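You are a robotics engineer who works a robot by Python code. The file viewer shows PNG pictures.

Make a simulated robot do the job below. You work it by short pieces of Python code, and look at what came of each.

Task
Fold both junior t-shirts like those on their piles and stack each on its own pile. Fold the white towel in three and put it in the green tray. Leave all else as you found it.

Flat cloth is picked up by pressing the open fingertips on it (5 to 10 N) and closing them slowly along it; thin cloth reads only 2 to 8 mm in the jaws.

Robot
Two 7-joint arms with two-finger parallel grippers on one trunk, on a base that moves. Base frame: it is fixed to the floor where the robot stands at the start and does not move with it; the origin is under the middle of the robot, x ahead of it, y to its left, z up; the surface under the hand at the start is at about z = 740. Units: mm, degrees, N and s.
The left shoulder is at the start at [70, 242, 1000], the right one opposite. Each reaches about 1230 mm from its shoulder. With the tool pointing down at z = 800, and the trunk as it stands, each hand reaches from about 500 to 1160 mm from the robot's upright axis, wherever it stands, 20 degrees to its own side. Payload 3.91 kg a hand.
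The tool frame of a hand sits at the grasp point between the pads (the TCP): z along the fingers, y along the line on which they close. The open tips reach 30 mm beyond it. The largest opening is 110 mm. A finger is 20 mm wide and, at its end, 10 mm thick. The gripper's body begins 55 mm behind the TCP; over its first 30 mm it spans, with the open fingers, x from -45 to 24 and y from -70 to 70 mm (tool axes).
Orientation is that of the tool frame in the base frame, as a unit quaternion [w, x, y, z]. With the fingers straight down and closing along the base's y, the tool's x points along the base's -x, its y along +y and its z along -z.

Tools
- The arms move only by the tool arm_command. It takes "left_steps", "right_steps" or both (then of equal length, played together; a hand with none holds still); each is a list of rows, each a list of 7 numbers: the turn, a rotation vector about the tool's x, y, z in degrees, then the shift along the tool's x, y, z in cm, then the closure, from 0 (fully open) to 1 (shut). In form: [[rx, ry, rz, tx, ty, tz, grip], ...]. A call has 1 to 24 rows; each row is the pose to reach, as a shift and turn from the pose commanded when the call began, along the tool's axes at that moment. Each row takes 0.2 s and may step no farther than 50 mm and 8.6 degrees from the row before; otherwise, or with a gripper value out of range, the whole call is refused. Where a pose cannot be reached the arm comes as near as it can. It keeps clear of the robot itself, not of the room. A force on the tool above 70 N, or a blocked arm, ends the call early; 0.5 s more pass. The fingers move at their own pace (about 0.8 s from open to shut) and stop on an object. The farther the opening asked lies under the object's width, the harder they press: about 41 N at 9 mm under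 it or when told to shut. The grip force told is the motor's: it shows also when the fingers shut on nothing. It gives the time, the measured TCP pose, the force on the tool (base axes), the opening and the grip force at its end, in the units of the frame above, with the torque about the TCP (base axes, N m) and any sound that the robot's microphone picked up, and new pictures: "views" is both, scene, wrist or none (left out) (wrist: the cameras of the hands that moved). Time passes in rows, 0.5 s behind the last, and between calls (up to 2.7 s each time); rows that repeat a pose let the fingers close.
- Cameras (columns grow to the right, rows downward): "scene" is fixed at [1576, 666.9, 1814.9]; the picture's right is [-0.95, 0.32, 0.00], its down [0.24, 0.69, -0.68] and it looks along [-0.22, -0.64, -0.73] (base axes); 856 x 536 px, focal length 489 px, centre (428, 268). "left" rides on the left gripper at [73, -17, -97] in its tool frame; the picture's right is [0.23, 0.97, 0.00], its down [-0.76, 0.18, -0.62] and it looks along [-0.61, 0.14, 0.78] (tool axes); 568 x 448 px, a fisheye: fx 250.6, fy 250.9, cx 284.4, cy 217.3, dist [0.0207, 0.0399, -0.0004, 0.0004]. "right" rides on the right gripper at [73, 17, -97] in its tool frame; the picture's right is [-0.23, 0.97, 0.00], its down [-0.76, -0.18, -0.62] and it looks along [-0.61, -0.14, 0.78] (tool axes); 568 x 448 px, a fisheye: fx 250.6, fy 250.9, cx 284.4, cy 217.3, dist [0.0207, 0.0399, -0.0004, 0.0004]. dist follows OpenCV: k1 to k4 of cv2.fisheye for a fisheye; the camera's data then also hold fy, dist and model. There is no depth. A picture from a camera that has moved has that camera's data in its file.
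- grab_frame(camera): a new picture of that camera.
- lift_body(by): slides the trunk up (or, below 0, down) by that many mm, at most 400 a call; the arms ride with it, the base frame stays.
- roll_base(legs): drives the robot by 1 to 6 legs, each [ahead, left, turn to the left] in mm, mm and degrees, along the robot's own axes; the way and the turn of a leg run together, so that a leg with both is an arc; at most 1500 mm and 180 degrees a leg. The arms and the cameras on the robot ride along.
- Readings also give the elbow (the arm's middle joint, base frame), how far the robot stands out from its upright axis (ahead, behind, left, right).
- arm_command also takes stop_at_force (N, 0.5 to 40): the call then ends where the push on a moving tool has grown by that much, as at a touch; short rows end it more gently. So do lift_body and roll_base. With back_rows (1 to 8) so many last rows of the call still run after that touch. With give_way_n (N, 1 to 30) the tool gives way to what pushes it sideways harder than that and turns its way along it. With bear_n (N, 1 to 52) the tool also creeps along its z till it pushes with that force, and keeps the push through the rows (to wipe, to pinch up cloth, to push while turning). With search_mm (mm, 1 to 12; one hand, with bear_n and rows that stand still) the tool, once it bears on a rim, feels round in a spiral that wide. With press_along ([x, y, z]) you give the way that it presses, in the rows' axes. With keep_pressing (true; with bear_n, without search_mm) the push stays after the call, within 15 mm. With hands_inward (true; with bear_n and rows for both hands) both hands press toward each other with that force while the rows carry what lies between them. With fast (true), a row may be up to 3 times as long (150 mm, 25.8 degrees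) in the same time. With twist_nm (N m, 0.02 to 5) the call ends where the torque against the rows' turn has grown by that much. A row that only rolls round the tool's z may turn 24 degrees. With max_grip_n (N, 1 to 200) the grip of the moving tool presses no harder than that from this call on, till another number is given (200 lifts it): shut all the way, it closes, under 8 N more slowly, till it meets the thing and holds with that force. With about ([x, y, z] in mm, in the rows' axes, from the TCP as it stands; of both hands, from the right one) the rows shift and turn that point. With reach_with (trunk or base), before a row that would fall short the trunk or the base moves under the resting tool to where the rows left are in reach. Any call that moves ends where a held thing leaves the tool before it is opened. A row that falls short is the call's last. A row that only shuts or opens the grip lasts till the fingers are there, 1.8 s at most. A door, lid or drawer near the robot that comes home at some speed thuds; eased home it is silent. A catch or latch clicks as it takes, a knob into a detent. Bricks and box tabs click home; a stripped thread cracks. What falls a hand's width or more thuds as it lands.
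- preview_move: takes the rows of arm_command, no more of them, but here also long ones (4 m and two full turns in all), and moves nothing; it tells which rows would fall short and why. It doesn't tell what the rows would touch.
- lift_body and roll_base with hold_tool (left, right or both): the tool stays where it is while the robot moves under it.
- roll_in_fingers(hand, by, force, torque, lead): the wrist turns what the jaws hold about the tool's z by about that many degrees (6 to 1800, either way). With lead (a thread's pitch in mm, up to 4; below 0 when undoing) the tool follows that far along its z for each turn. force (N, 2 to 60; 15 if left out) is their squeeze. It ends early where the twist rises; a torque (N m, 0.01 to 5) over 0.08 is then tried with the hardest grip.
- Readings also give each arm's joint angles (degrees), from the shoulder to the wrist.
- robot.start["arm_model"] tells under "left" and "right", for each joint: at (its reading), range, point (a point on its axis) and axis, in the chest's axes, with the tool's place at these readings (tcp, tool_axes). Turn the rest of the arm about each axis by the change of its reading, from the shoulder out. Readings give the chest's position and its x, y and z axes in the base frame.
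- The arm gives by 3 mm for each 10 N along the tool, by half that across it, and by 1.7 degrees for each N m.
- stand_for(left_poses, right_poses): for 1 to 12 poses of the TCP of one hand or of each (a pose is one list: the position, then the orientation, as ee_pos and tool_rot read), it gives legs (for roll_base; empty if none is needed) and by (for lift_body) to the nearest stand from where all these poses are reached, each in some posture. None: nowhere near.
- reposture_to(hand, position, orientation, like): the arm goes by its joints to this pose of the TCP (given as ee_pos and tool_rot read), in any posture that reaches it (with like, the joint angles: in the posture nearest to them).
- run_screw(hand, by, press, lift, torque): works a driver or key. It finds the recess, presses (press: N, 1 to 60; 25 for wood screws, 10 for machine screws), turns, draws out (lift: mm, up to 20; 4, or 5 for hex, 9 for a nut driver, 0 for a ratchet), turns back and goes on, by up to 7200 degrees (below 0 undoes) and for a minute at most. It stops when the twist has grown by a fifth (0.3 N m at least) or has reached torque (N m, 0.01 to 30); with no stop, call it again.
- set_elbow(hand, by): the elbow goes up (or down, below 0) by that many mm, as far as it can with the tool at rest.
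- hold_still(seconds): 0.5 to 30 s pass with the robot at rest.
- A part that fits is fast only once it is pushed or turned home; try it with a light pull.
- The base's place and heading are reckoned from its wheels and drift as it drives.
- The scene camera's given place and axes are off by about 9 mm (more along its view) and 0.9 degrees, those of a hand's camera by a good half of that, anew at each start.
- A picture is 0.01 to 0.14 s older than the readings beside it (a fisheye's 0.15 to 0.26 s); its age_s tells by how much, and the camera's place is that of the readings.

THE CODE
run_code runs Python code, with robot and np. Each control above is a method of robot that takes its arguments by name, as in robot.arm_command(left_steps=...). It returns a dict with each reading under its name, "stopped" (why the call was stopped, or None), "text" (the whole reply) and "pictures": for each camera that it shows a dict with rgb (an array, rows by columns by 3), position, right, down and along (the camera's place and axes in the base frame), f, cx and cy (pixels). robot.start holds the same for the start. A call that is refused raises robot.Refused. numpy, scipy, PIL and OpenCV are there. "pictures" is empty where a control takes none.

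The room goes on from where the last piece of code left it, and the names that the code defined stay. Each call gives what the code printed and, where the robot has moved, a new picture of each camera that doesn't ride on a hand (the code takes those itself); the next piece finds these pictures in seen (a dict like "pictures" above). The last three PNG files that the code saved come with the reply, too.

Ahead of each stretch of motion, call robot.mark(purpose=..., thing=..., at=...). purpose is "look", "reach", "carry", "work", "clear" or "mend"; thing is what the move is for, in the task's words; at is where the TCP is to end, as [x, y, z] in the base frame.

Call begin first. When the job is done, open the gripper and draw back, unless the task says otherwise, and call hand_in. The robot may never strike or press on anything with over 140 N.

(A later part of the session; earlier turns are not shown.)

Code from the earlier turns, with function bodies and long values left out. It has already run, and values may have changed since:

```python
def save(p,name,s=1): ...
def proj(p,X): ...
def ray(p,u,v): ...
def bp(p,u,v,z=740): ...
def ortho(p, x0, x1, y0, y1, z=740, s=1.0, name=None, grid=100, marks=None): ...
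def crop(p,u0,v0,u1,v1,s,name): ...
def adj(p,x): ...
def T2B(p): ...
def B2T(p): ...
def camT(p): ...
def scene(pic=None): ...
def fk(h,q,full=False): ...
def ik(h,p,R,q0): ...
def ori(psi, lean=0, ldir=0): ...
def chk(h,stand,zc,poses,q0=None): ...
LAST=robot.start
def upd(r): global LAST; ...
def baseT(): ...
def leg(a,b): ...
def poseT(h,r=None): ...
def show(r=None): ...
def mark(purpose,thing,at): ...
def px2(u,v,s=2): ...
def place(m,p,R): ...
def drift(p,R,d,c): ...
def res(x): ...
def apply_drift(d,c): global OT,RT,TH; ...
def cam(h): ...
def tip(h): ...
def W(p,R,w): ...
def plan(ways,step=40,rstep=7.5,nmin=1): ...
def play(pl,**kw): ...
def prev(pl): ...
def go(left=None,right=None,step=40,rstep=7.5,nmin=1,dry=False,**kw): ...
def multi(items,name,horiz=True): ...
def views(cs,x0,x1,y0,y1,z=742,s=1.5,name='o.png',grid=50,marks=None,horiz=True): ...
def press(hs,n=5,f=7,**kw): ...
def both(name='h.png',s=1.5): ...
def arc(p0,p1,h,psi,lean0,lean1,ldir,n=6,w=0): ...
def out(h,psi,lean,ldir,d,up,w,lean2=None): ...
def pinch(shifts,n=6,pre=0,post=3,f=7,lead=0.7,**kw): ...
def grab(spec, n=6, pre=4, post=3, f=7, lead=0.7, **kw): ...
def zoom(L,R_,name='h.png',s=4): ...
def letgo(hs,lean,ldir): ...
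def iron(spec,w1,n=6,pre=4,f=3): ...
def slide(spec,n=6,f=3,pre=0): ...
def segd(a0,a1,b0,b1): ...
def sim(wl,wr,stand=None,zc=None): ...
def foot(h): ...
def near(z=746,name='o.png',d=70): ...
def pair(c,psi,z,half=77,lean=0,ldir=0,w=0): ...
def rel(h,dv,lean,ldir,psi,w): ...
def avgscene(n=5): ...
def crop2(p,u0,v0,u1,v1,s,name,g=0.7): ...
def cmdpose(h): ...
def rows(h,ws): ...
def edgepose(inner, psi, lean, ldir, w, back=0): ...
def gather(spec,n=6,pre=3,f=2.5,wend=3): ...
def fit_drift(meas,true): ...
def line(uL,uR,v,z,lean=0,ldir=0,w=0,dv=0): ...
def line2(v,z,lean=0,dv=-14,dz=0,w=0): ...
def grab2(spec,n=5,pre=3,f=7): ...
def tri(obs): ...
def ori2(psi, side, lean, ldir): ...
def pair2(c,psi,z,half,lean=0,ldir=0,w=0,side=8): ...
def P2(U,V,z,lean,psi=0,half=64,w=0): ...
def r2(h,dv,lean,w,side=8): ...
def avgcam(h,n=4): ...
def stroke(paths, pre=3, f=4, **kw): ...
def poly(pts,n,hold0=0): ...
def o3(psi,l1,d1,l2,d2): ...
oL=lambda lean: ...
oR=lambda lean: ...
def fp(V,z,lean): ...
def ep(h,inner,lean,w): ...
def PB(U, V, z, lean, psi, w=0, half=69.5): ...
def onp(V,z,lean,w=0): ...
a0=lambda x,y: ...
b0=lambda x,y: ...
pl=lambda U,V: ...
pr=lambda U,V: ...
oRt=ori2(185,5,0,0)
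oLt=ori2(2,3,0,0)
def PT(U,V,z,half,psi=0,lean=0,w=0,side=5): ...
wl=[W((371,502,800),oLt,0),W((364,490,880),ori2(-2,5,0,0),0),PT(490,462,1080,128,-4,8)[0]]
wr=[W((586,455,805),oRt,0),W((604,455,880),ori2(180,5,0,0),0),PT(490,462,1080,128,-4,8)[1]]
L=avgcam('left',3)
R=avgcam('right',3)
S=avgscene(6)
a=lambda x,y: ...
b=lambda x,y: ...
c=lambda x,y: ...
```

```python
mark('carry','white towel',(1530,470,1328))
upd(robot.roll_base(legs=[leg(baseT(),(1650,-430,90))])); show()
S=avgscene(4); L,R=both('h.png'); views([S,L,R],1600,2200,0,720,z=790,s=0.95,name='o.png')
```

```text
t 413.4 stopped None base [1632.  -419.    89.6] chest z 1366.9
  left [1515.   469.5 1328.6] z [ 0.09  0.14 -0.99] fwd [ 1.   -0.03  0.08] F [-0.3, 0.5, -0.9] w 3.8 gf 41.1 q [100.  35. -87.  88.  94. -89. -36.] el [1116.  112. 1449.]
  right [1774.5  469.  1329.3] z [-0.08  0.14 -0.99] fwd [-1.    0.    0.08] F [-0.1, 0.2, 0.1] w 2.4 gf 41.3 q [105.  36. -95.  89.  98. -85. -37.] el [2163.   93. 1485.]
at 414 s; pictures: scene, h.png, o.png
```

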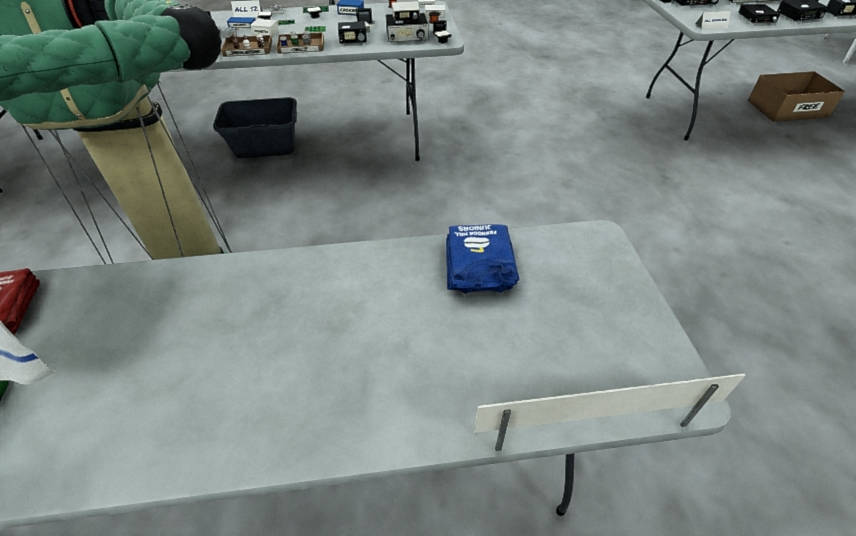

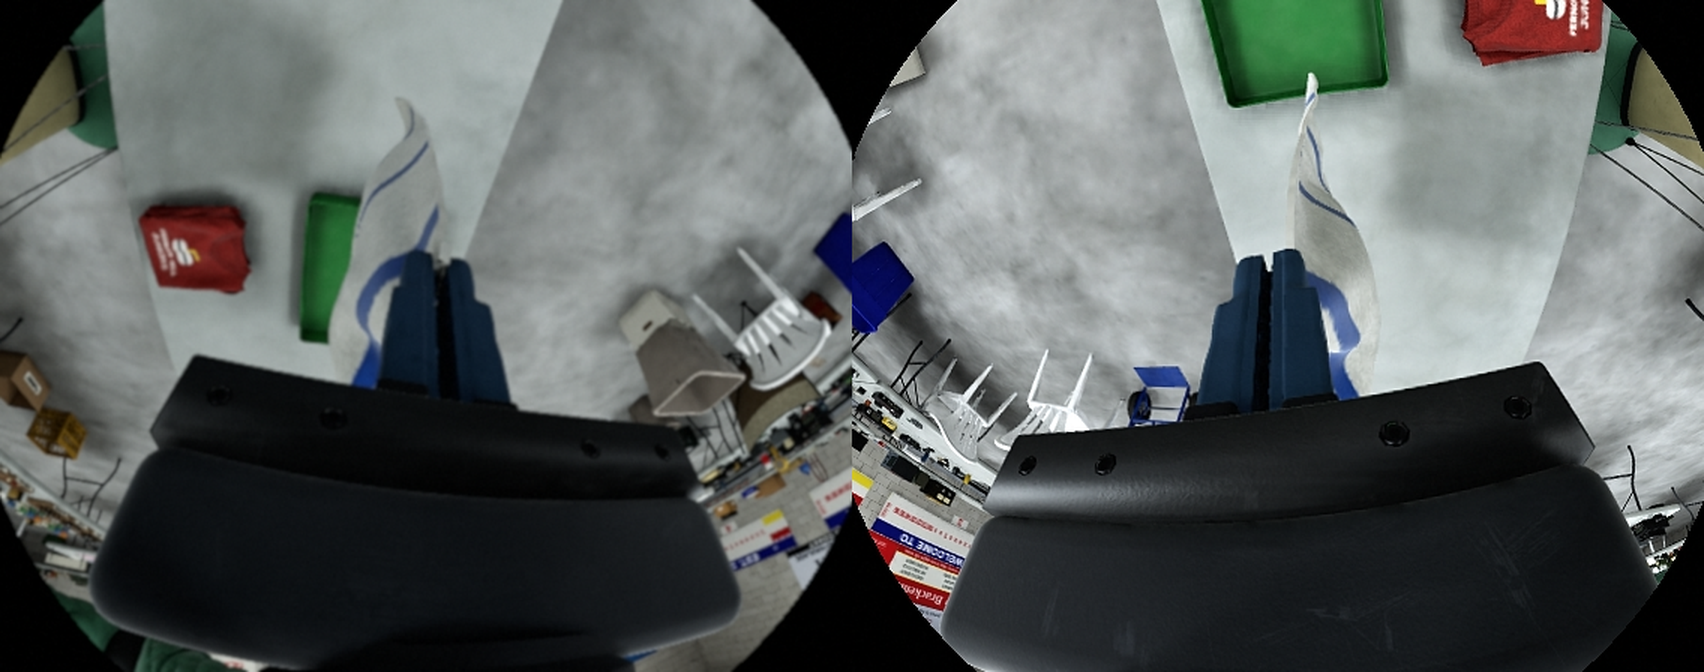

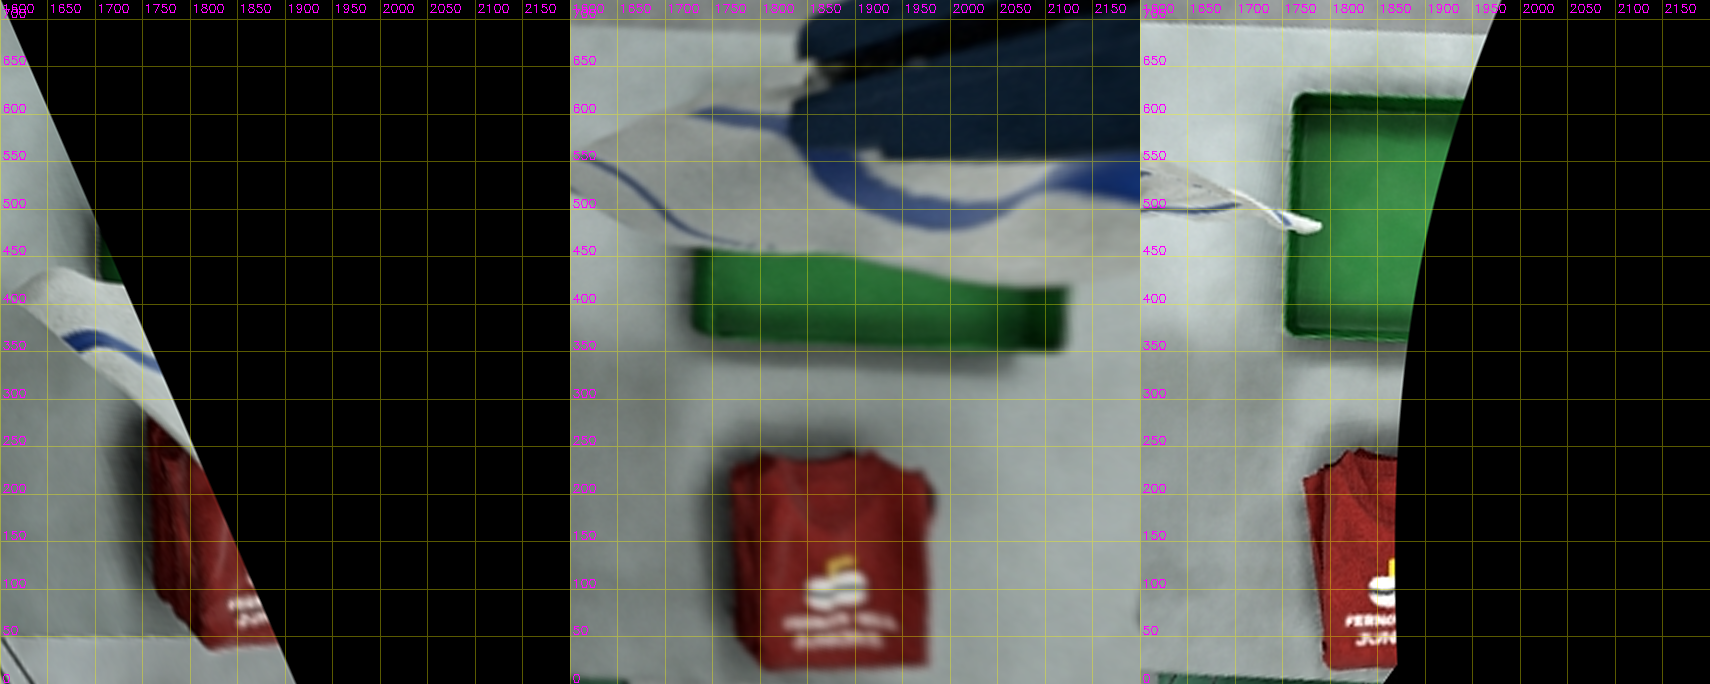

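```python
mark('work','white towel',(1347,180,790))
PS=-2
def TP(V,z,lean,w=0,half=133): return PT(1480+0.035*(V-400),V,z,half,PS,lean,w)
p=TP(585,1265,18); go(left=[p[0]],right=[p[1]],step=30)
upd(robot.lift_body(by=-130)); show()
pp=[TP(570,1098,20),TP(480,1000,25),TP(370,900,31),TP(270,815,37),TP(200,765,40)]
wl=[p[0] for p in pp]; wr=[p[1] for p in pp]; sim(wl,wr); go(left=wl,right=wr,step=32,dry=True)
```

```text
t 418.9 stopped None base [1631.9 -419.    89.6] chest z 1236.9
  left [1349.7  580.8 1163.6] z [ 0.1   0.31 -0.95] fwd [ 1.   -0.06  0.08] F [0.1, 0.2, -0.7] w 3.8 gf 40.7 q [ 97.  40. -88.  76.  87. -79. -56.] el [1071.   86. 1289.]
  right [1621.5  569.  1164.1] z [-0.07  0.31 -0.95] fwd [-1.    0.    0.08] F [0.1, -0.4, -0.4] w 2.4 gf 41.1 q [102.  18. -97.  72.  89. -76. -35.] el [2013.  162. 1342.]
 l [1353.  575. 1098.] e0 q[ 93  42 -89  78  85 -75 -55] elz1267 r [1619.  565. 1098.] e0 q[ 99  19 -98  74  86 -72 -33] elz1319 gap 304
 l [1350.  485. 1000.] e0 q[ 87  51 -91  97  74 -66 -43] elz1224 r [1616.  475. 1000.] e0 q[  95   24 -102   92   72  -67  -16] elz1281 gap 304
 l [1346.  375.  900.] e0 q[ 79  60 -94 114  55 -59 -30] elz1179 r [1612.  365.  900.] e0 q[  89   28 -106  108   52  -69    2] elz1222 gap 304
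 l [1343.  275.  815.] e0 q[ 68  66 -96 124  32 -55 -16] elz1140 r [1608.  265.  815.] e0 q[  81   27 -110  118   32  -75   16] elz1151 gap 304
 l [1340.  205.  765.] e0 q[ 59  69 -97 129  16 -54  -6] elz1118 r [1606.  195.  765.] e0 q[  75   26 -114  122   21  -81   23] elz1101 gap 304
18 rows; every row is in reach
at 419 s; pictures: scene
```

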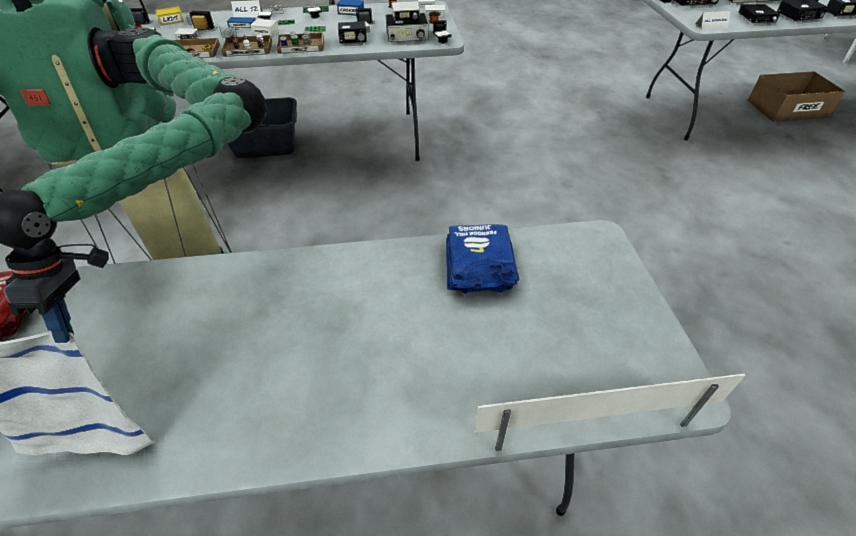

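```python
pp=[TP(550,1097,20),TP(465,1000,25),TP(360,900,31),TP(265,815,37),TP(200,767,40)]
go(left=[p[0] for p in pp],right=[p[1] for p in pp],step=32); show()
S=avgscene(4); L,R=both('h.png'); views([S,L,R],1270,1700,100,650,z=744,s=1.3,name='o.png')
```

```text
t 424.2 stopped None base [1631.9 -419.    89.6] chest z 1237.9
  left [1336.1  186.7  789.1] z [ 0.11  0.64 -0.76] fwd [ 0.99 -0.09  0.07] F [0.1, 0.5, -0.5] w 3.8 gf 41.3 q [ 62.  69. -99. 130.  15. -55.  -6.] el [ 900. -146. 1125.]
  right [1604.8  177.1  788.7] z [-0.06  0.64 -0.76] fwd [-1.   -0.02  0.07] F [-0.3, -0.5, 0.2] w 2.4 gf 41.1 q [  80.   24. -118.  123.   22.  -81.   27.] el [2072.  141. 1130.]
at 425 s; pictures: scene, h.png, o.png
```

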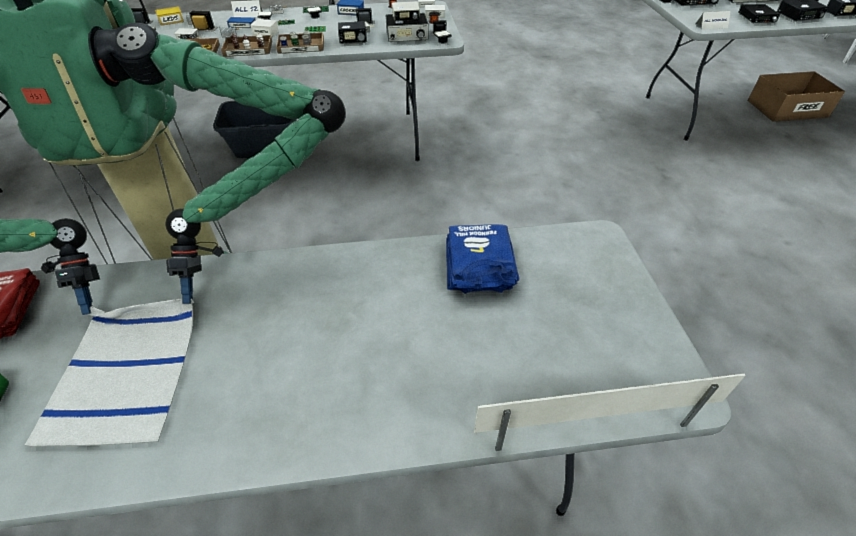

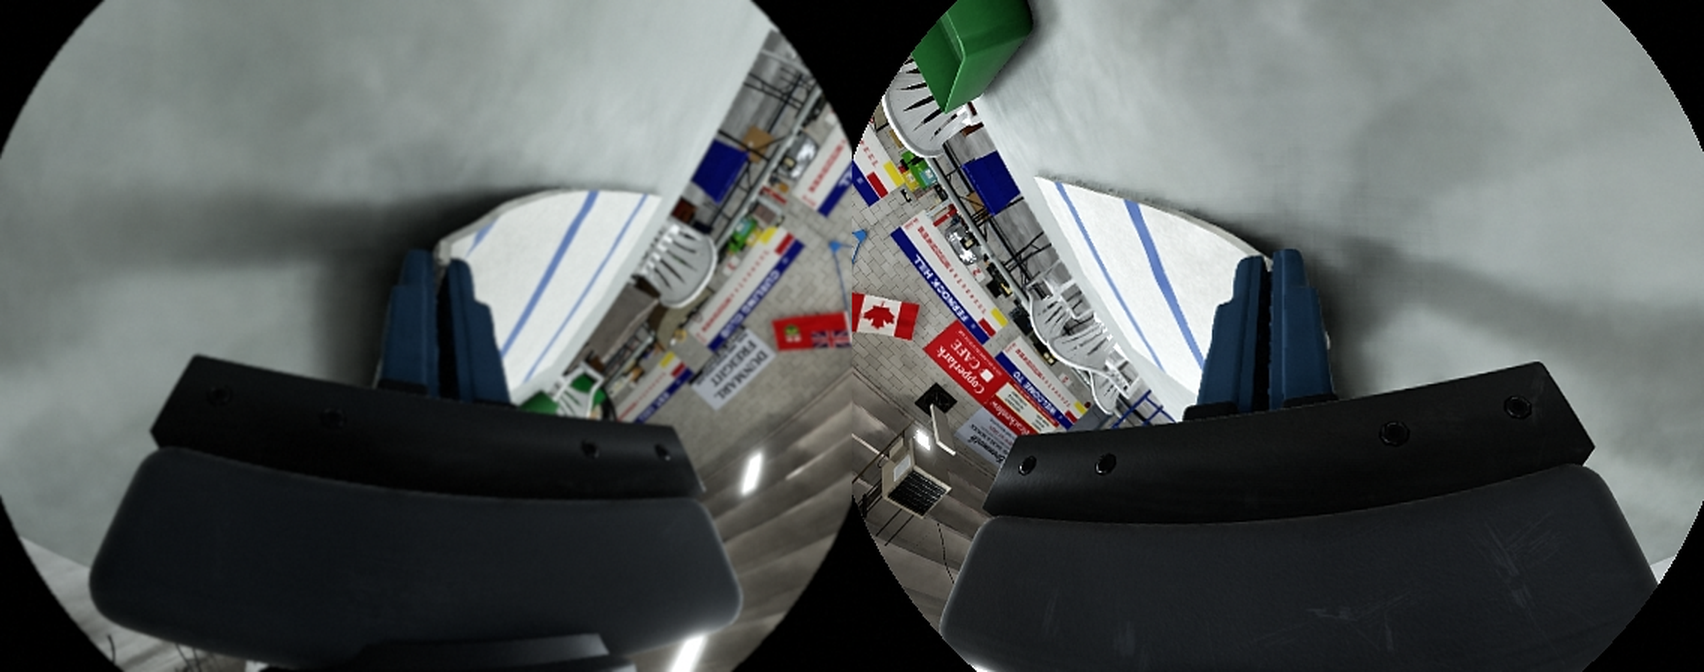

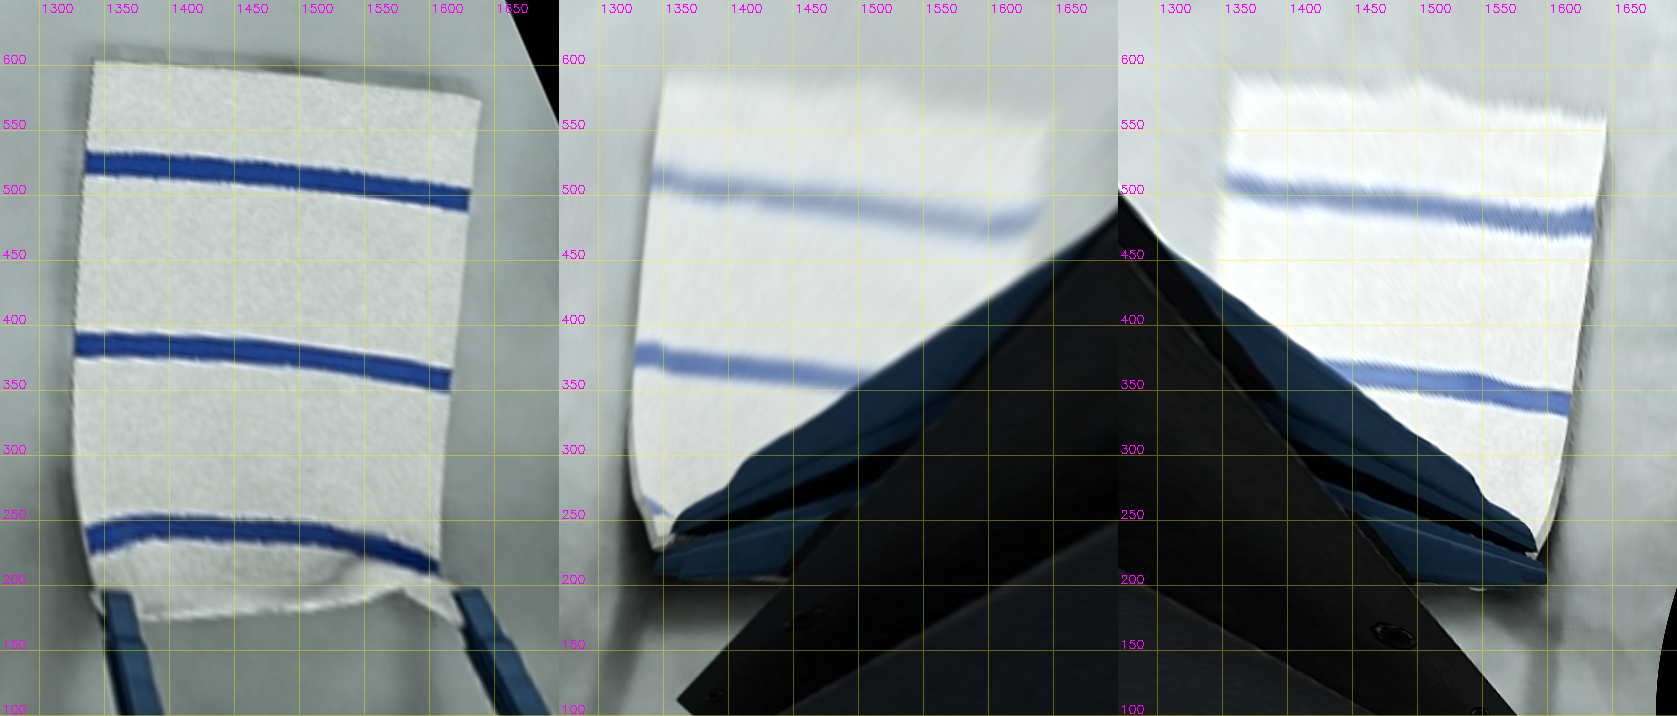

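```python
PS=-5.5
tl=lambda lean:ori2(PS,5,lean,PS-90); tr_=lambda lean:ori2(PS+180,5,lean,PS-90)
mark('work','white towel',(1342,418,782))
wl=[W((1333,218,798),tl(26),0),W((1331,258,825),tl(12),0),W((1333,305,832),tl(-3),0),W((1337,350,816),tl(-17),0),W((1339,382,788),tl(-29),0),W((1341,400,762),tl(-38),0)]
wr=[W((1598,198,790),tr_(26),0),W((1596,231,812),tr_(12),0),W((1598,274,817),tr_(-3),0),W((1601,315,802),tr_(-17),0),W((1603,343,778),tr_(-29),0),W((1604,360,756),tr_(-38),0)]
sim(wl,wr); go(left=wl,right=wr,step=30); show()
S=avgscene(4); L,R=both('h.png'); views([S,L,R],1270,1700,200,650,z=748,s=1.3,name='o.png')
```

```text
l [1333.  218.  798.] e0 q[ 70  68 -99 126  45 -56 -25] elz1156 r [1598.  198.  790.] e0 q[  81   25 -112  120   42  -76   21] elz1151 gap 304
 l [1331.  258.  825.] e0 q[ 75  64 -96 118  68 -65 -37] elz1168 r [1596.  231.  812.] e0 q[  82   27 -106  113   63  -71    8] elz1164 gap 305
 l [1333.  305.  832.] e0 q[ 77  56 -95 104  85 -76 -46] elz1166 r [1598.  274.  817.] e0 q[  80   26 -100  102   82  -73   -8] elz1150 gap 306
 l [1337.  350.  816.] e0 q[ 77  47 -95  89  96 -87 -54] elz1151 r [1601.  315.  802.] e0 q[ 76  23 -96  88  96 -79 -21] elz1120 gap 305
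 l [1339.  382.  788.] e0 q[ 75  39 -95  73 102 -96 -60] elz1127 r [1603.  343.  778.] e0 q[ 73  19 -94  74 105 -87 -30] elz1089 gap 305
 l [1341.  400.  762.] e0 q[  73   32  -96   60  105 -103  -65] elz1104 r [1604.  360.  756.] e0 q[ 71  14 -93  62 111 -94 -37] elz1066 gap 304
t 428.2 stopped None base [1631.9 -419.    89.6] chest z 1237.3
  left [1341.2  418.5  785.2] z [ 0.03 -0.61 -0.79] fwd [ 1.   -0.05  0.07] F [0.2, 0.5, -0.4] w 3.8 gf 40.6 q [  77.   34. -101.   64.  108. -101.  -64.] el [1122.  109. 1126.]
  right [1608.3  379.4  778.9] z [-0.15 -0.6  -0.79] fwd [-0.99  0.15  0.07] F [-0.3, 0.0, 0.4] w 2.4 gf 40.6 q [ 75.  16. -98.  65. 115. -90. -36.] el [1988.  158. 1092.]
at 428 s; pictures: scene, h.png, o.png
```

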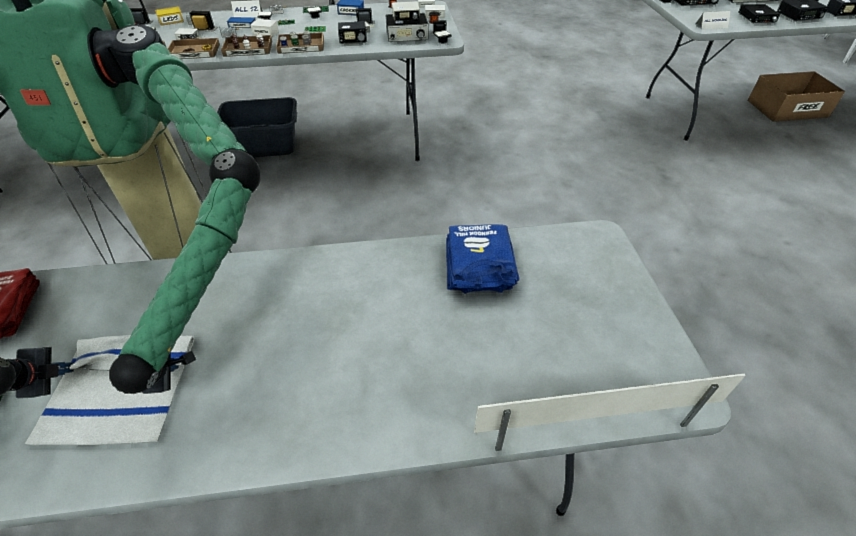

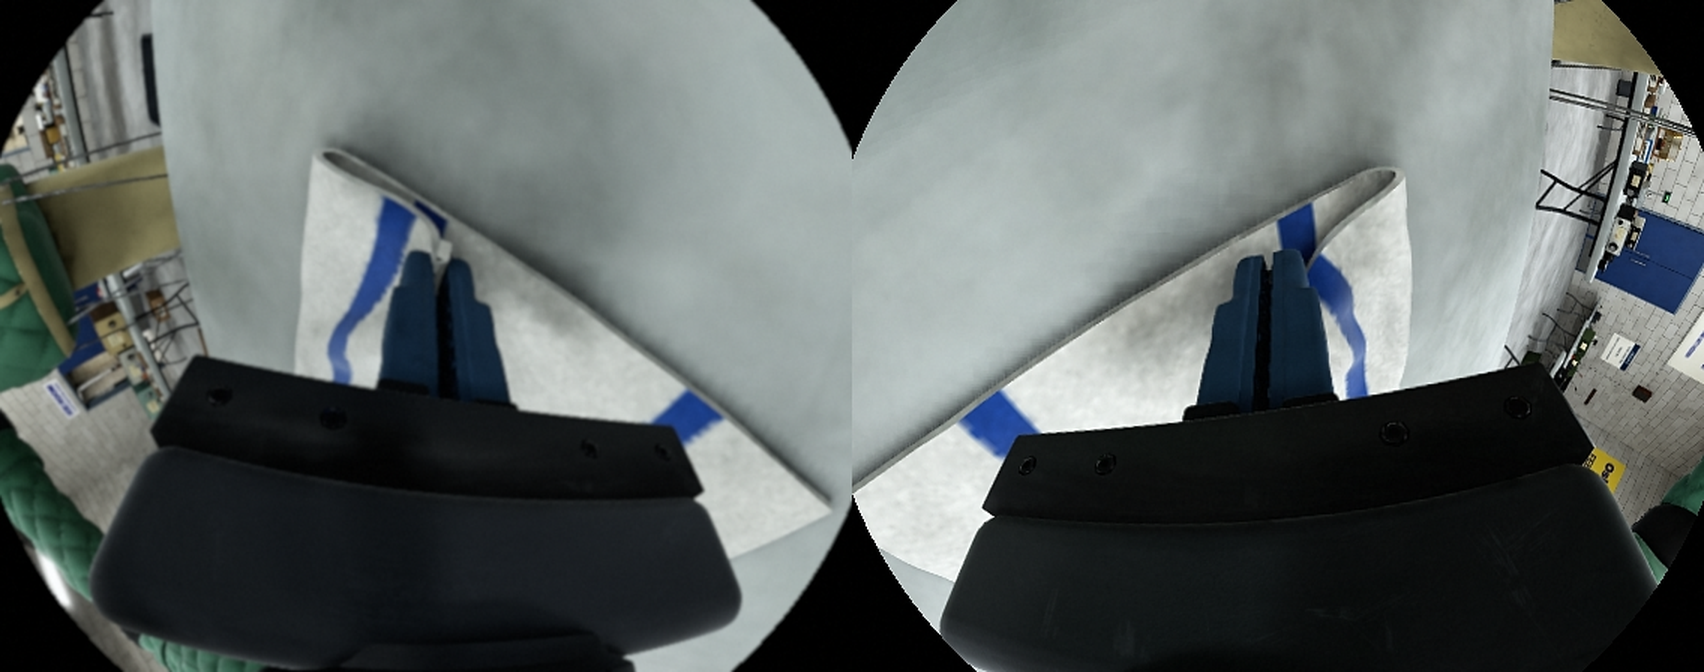

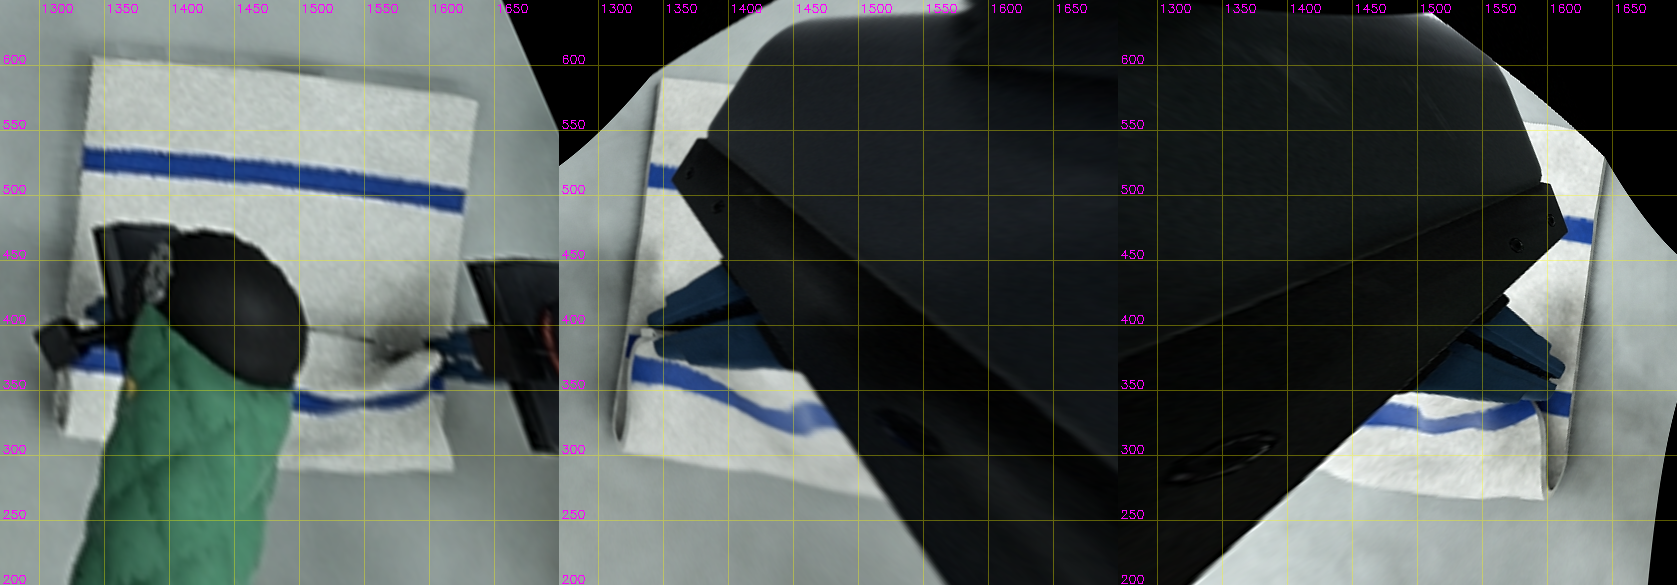

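```python
mark('reach','white towel',(1362,576,820))
wl=[W((1341,403,758),tl(-38),9),W((1342,410,761),tl(-38),18),W((1344,432,778),tl(-34),24),W((1350,490,805),tl(-16),32),W((1362,575,792),tl(0),36)]
wr=[W((1608,365,754),tr_(-38),9),W((1611,372,758),tr_(-38),18),W((1615,394,777),tr_(-34),24),W((1620,455,805),tr_(-16),32),W((1627,544,792),tr_(0),36)]
go(left=wl,right=wr,step=32); show()
S=avgscene(4); L,R=both('h.png'); views([S,L,R],1270,1700,200,650,z=746,s=1.3,name='o.png',marks=foot('left')+foot('right'))
```

```text
t 430.8 stopped None base [1631.9 -419.    89.6] chest z 1237.3
  left [1359.2  574.9  822. ] z [ 0.09 -0.02 -1.  ] fwd [ 0.99 -0.1   0.09] F [-0.2, 0.5, -0.5] w 34.3 gf 0.0 q [ 80.  32. -97.  60.  93. -73. -68.] el [1142.  125. 1151.]
  right [1630.3  542.4  822.1] z [-0.08  0.   -1.  ] fwd [-0.99  0.09  0.08] F [-0.2, 0.1, 0.5] w 34.6 gf 0.1 q [  82.   14. -102.   61.   93.  -70.  -38.] el [1976.  175. 1159.]
at 431 s; pictures: scene, h.png, o.png
```

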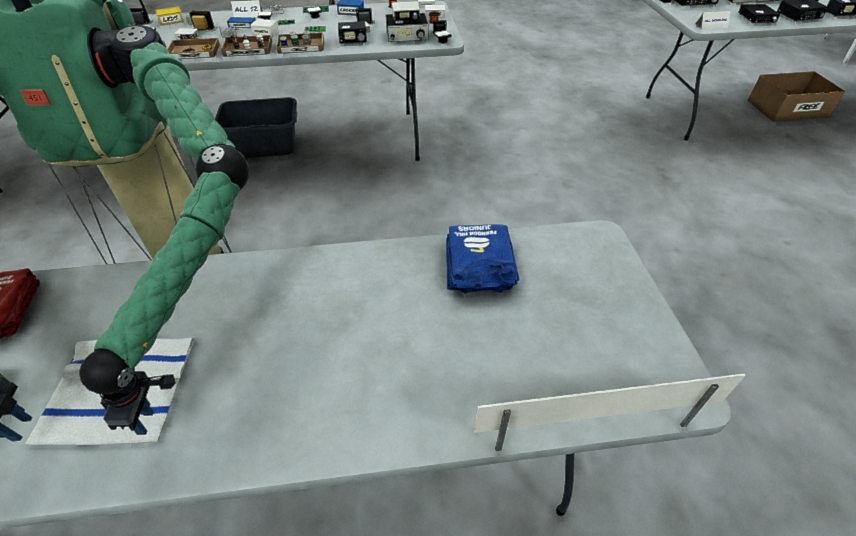

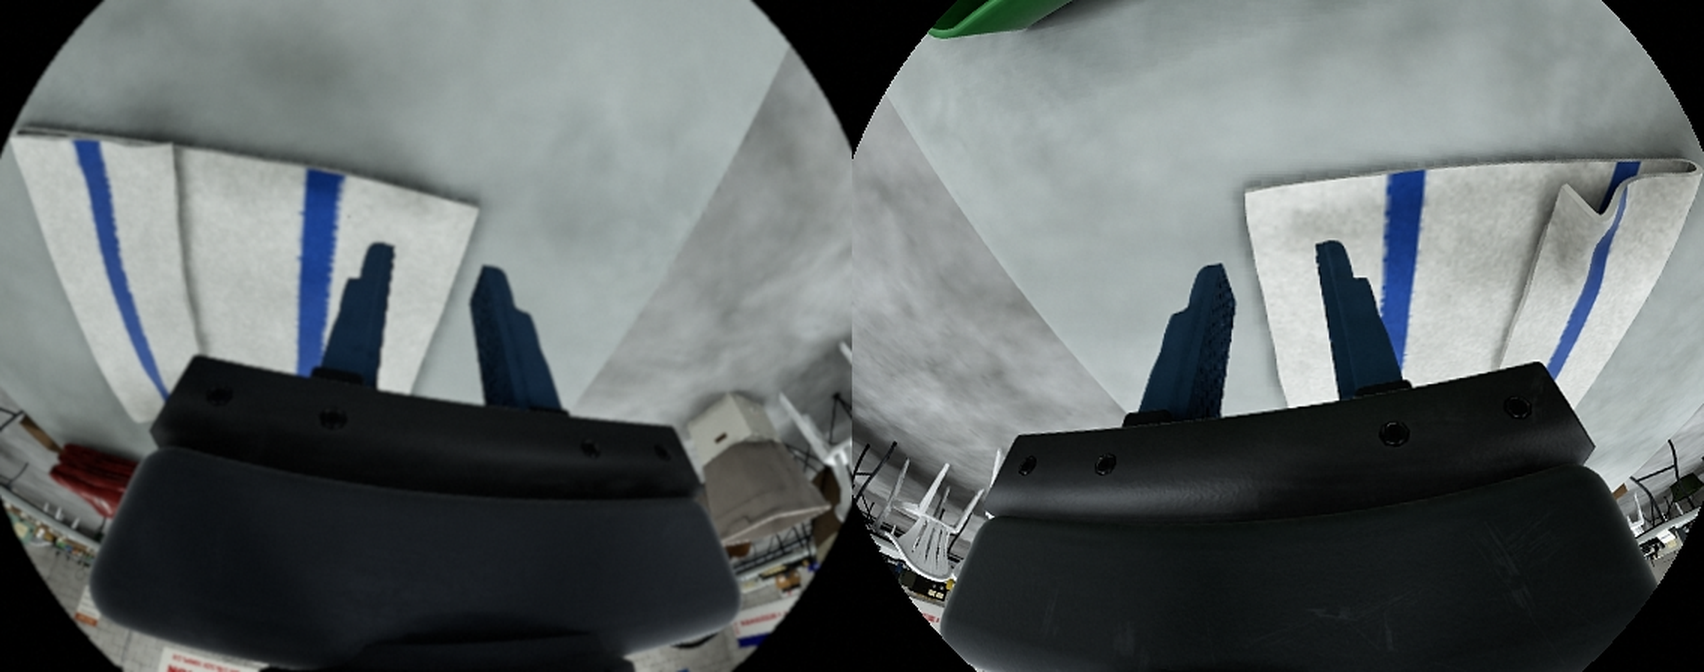

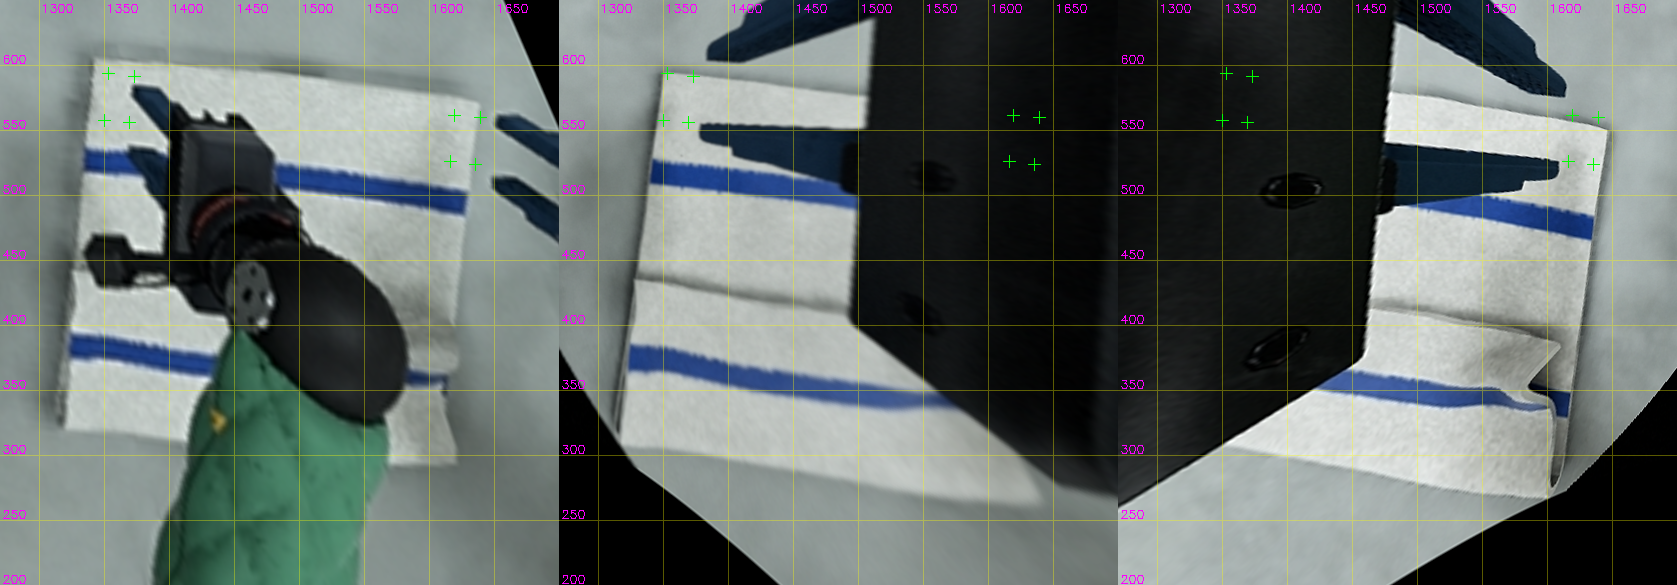

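```python
PS=-7.5
t0=lambda lean:ori2(PS,2,lean,PS-90); t1=lambda lean:ori2(PS+180,2,lean,PS-90)
go(left=[W((1365,581,766),t0(0),34),W((1365,581,746),t0(0),34)],right=[W((1629,540,766),t1(0),34),W((1629,540,746),t1(0),34)],step=30)
grab2({'left':(-2,-15),'right':(-2,-15)},n=4,pre=3,f=7); show()
ax=np.array([np.sin(np.radians(7)),np.cos(np.radians(7))])
def tp(d,z,lean):
    l=np.array([1363,565])-ax*d*1.015; r=np.array([1627,524])-ax*d*0.985
    return W((*l,z),t0(lean),0),W((*r,z),t1(lean),0)
pp=[tp(4,765,0),tp(25,800,4),tp(62,828,10),tp(110,838,17),tp(158,826,24),tp(198,798,31),tp(220,770,36)]
wl=[p[0] for p in pp]; wr=[p[1] for p in pp]
mark('work','white towel',(1334,326,795))
if min(LAST['left_grip_width'],LAST['right_grip_width'])>0.8: go(left=wl,right=wr,step=30)
show(); S=avgscene(4); L,R=both('h.png'); views([S,L,R],1270,1700,200,550,z=750,s=1.3,name='o.png')
```

```text
t 433.8 stopped None base [1631.9 -419.    89.6] chest z 1236.8
  left [1362.6  567.9  773. ] z [ 0.04  0.   -1.  ] fwd [ 0.99 -0.13  0.04] F [0.9, 2.2, 7.3] w 3.8 gf 40.9 q [ 78.  30. -99.  59.  90. -70. -68.] el [1153.  127. 1132.]
  right [1627.4  526.2  773.2] z [-0.03  0.01 -1.  ] fwd [-0.99  0.13  0.04] F [0.5, 1.5, 6.0] w 5.9 gf 6.8 q [  80.   13. -104.   61.   89.  -69.  -34.] el [1965.  173. 1135.]
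t 436.4 stopped None base [1631.9 -419.    89.6] chest z 1237.2
  left [1332.8  324.4  793.3] z [ 0.11  0.57 -0.81] fwd [ 0.99 -0.15  0.03] F [0.1, 0.2, -0.5] w 3.8 gf 40.9 q [  73.   61. -102.  114.   35.  -49.  -21.] el [ 938.  -65. 1143.]
  right [1599.3  289.9  793.5] z [ 0.05  0.59 -0.81] fwd [-0.99  0.11  0.03] F [-0.8, -0.1, 0.4] w 5.2 gf 4.9 q [  84.   21. -116.  110.   36.  -75.   24.] el [2044.  158. 1171.]
at 437 s; pictures: scene, h.png, o.png
```

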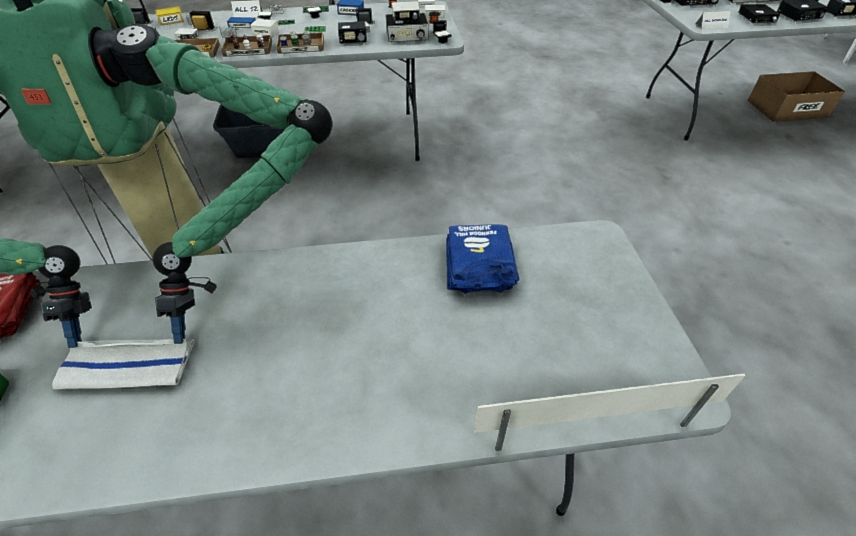

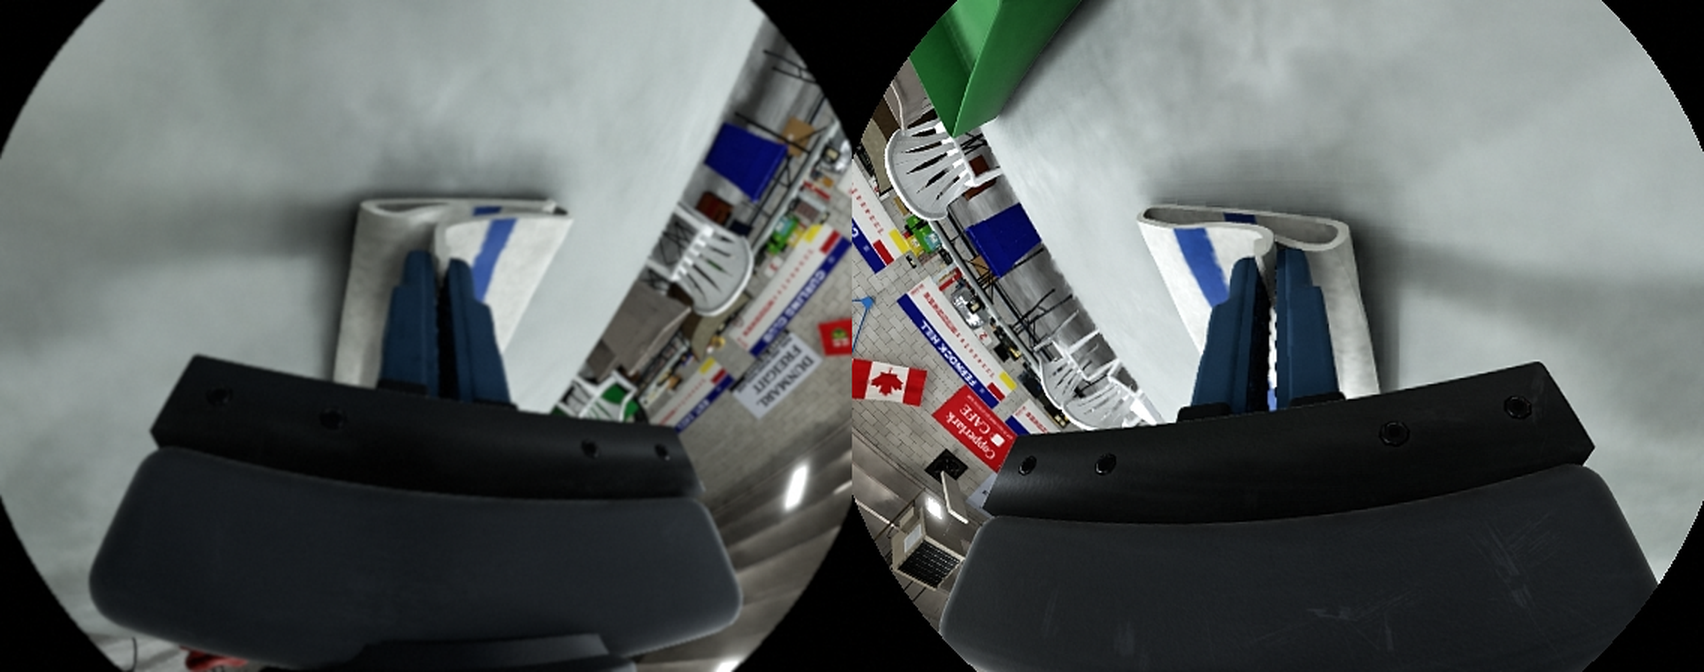

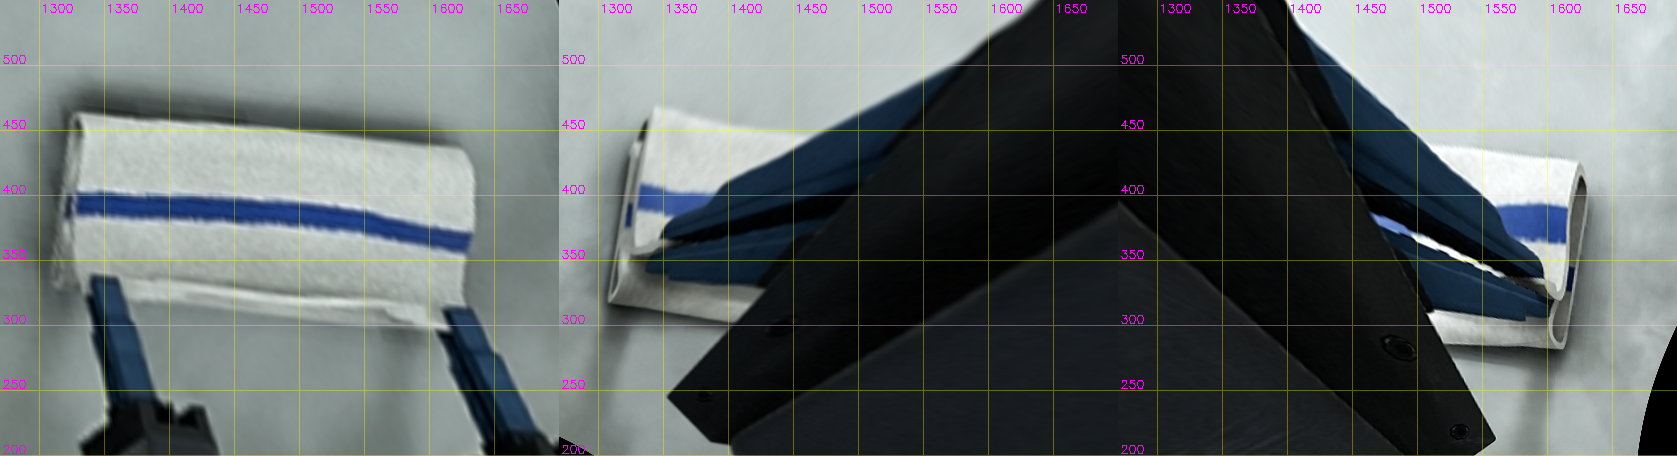

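```python
def et(h,inner,lean,w):
    R=(t0 if h=='left' else t1)(lean); y=R[:,1]*np.sign(-R[1,1]); return W(np.array(inner,float)+y*w/2,R,w)
mark('reach','white towel',(1335,327,803))
wl=[et('left',(1333,340,764),36,9),et('left',(1333,341,768),26,22),et('left',(1335,345,774),14,36),et('left',(1337,349,777),3,44)]
wr=[et('right',(1598,304,765),36,9),et('right',(1598,305,769),26,22),et('right',(1597,309,775),14,36),et('right',(1595,314,778),3,44)]
go(left=wl,right=wr,step=15); show()
S=avgscene(4); L,R=both('h.png')
multi([((L,1270,1470,270,470),dict(z=752,s=4,grid=20,marks=foot('left'))),((R,1460,1660,240,440),dict(z=752,s=4,grid=20,marks=foot('right')))],'o.png')
```

```text
t 438.3 stopped None base [1631.8 -419.    89.6] chest z 1235.0
  left [1333.1  325.9  805.5] z [ 0.04  0.05 -1.  ] fwd [ 0.99 -0.13  0.03] F [-0.3, 0.4, -0.6] w 43.8 gf 0.0 q [  82.   54. -105.  104.   78.  -67.  -44.] el [ 975.   -5. 1177.]
  right [1593.3  291.   806.7] z [-0.03  0.05 -1.  ] fwd [-0.99  0.12  0.04] F [0.1, -0.6, 0.6] w 44.1 gf 0.0 q [  85.   23. -110.  101.   78.  -68.   -1.] el [2055.  156. 1181.]
at 438 s; pictures: scene, h.png, o.png
```

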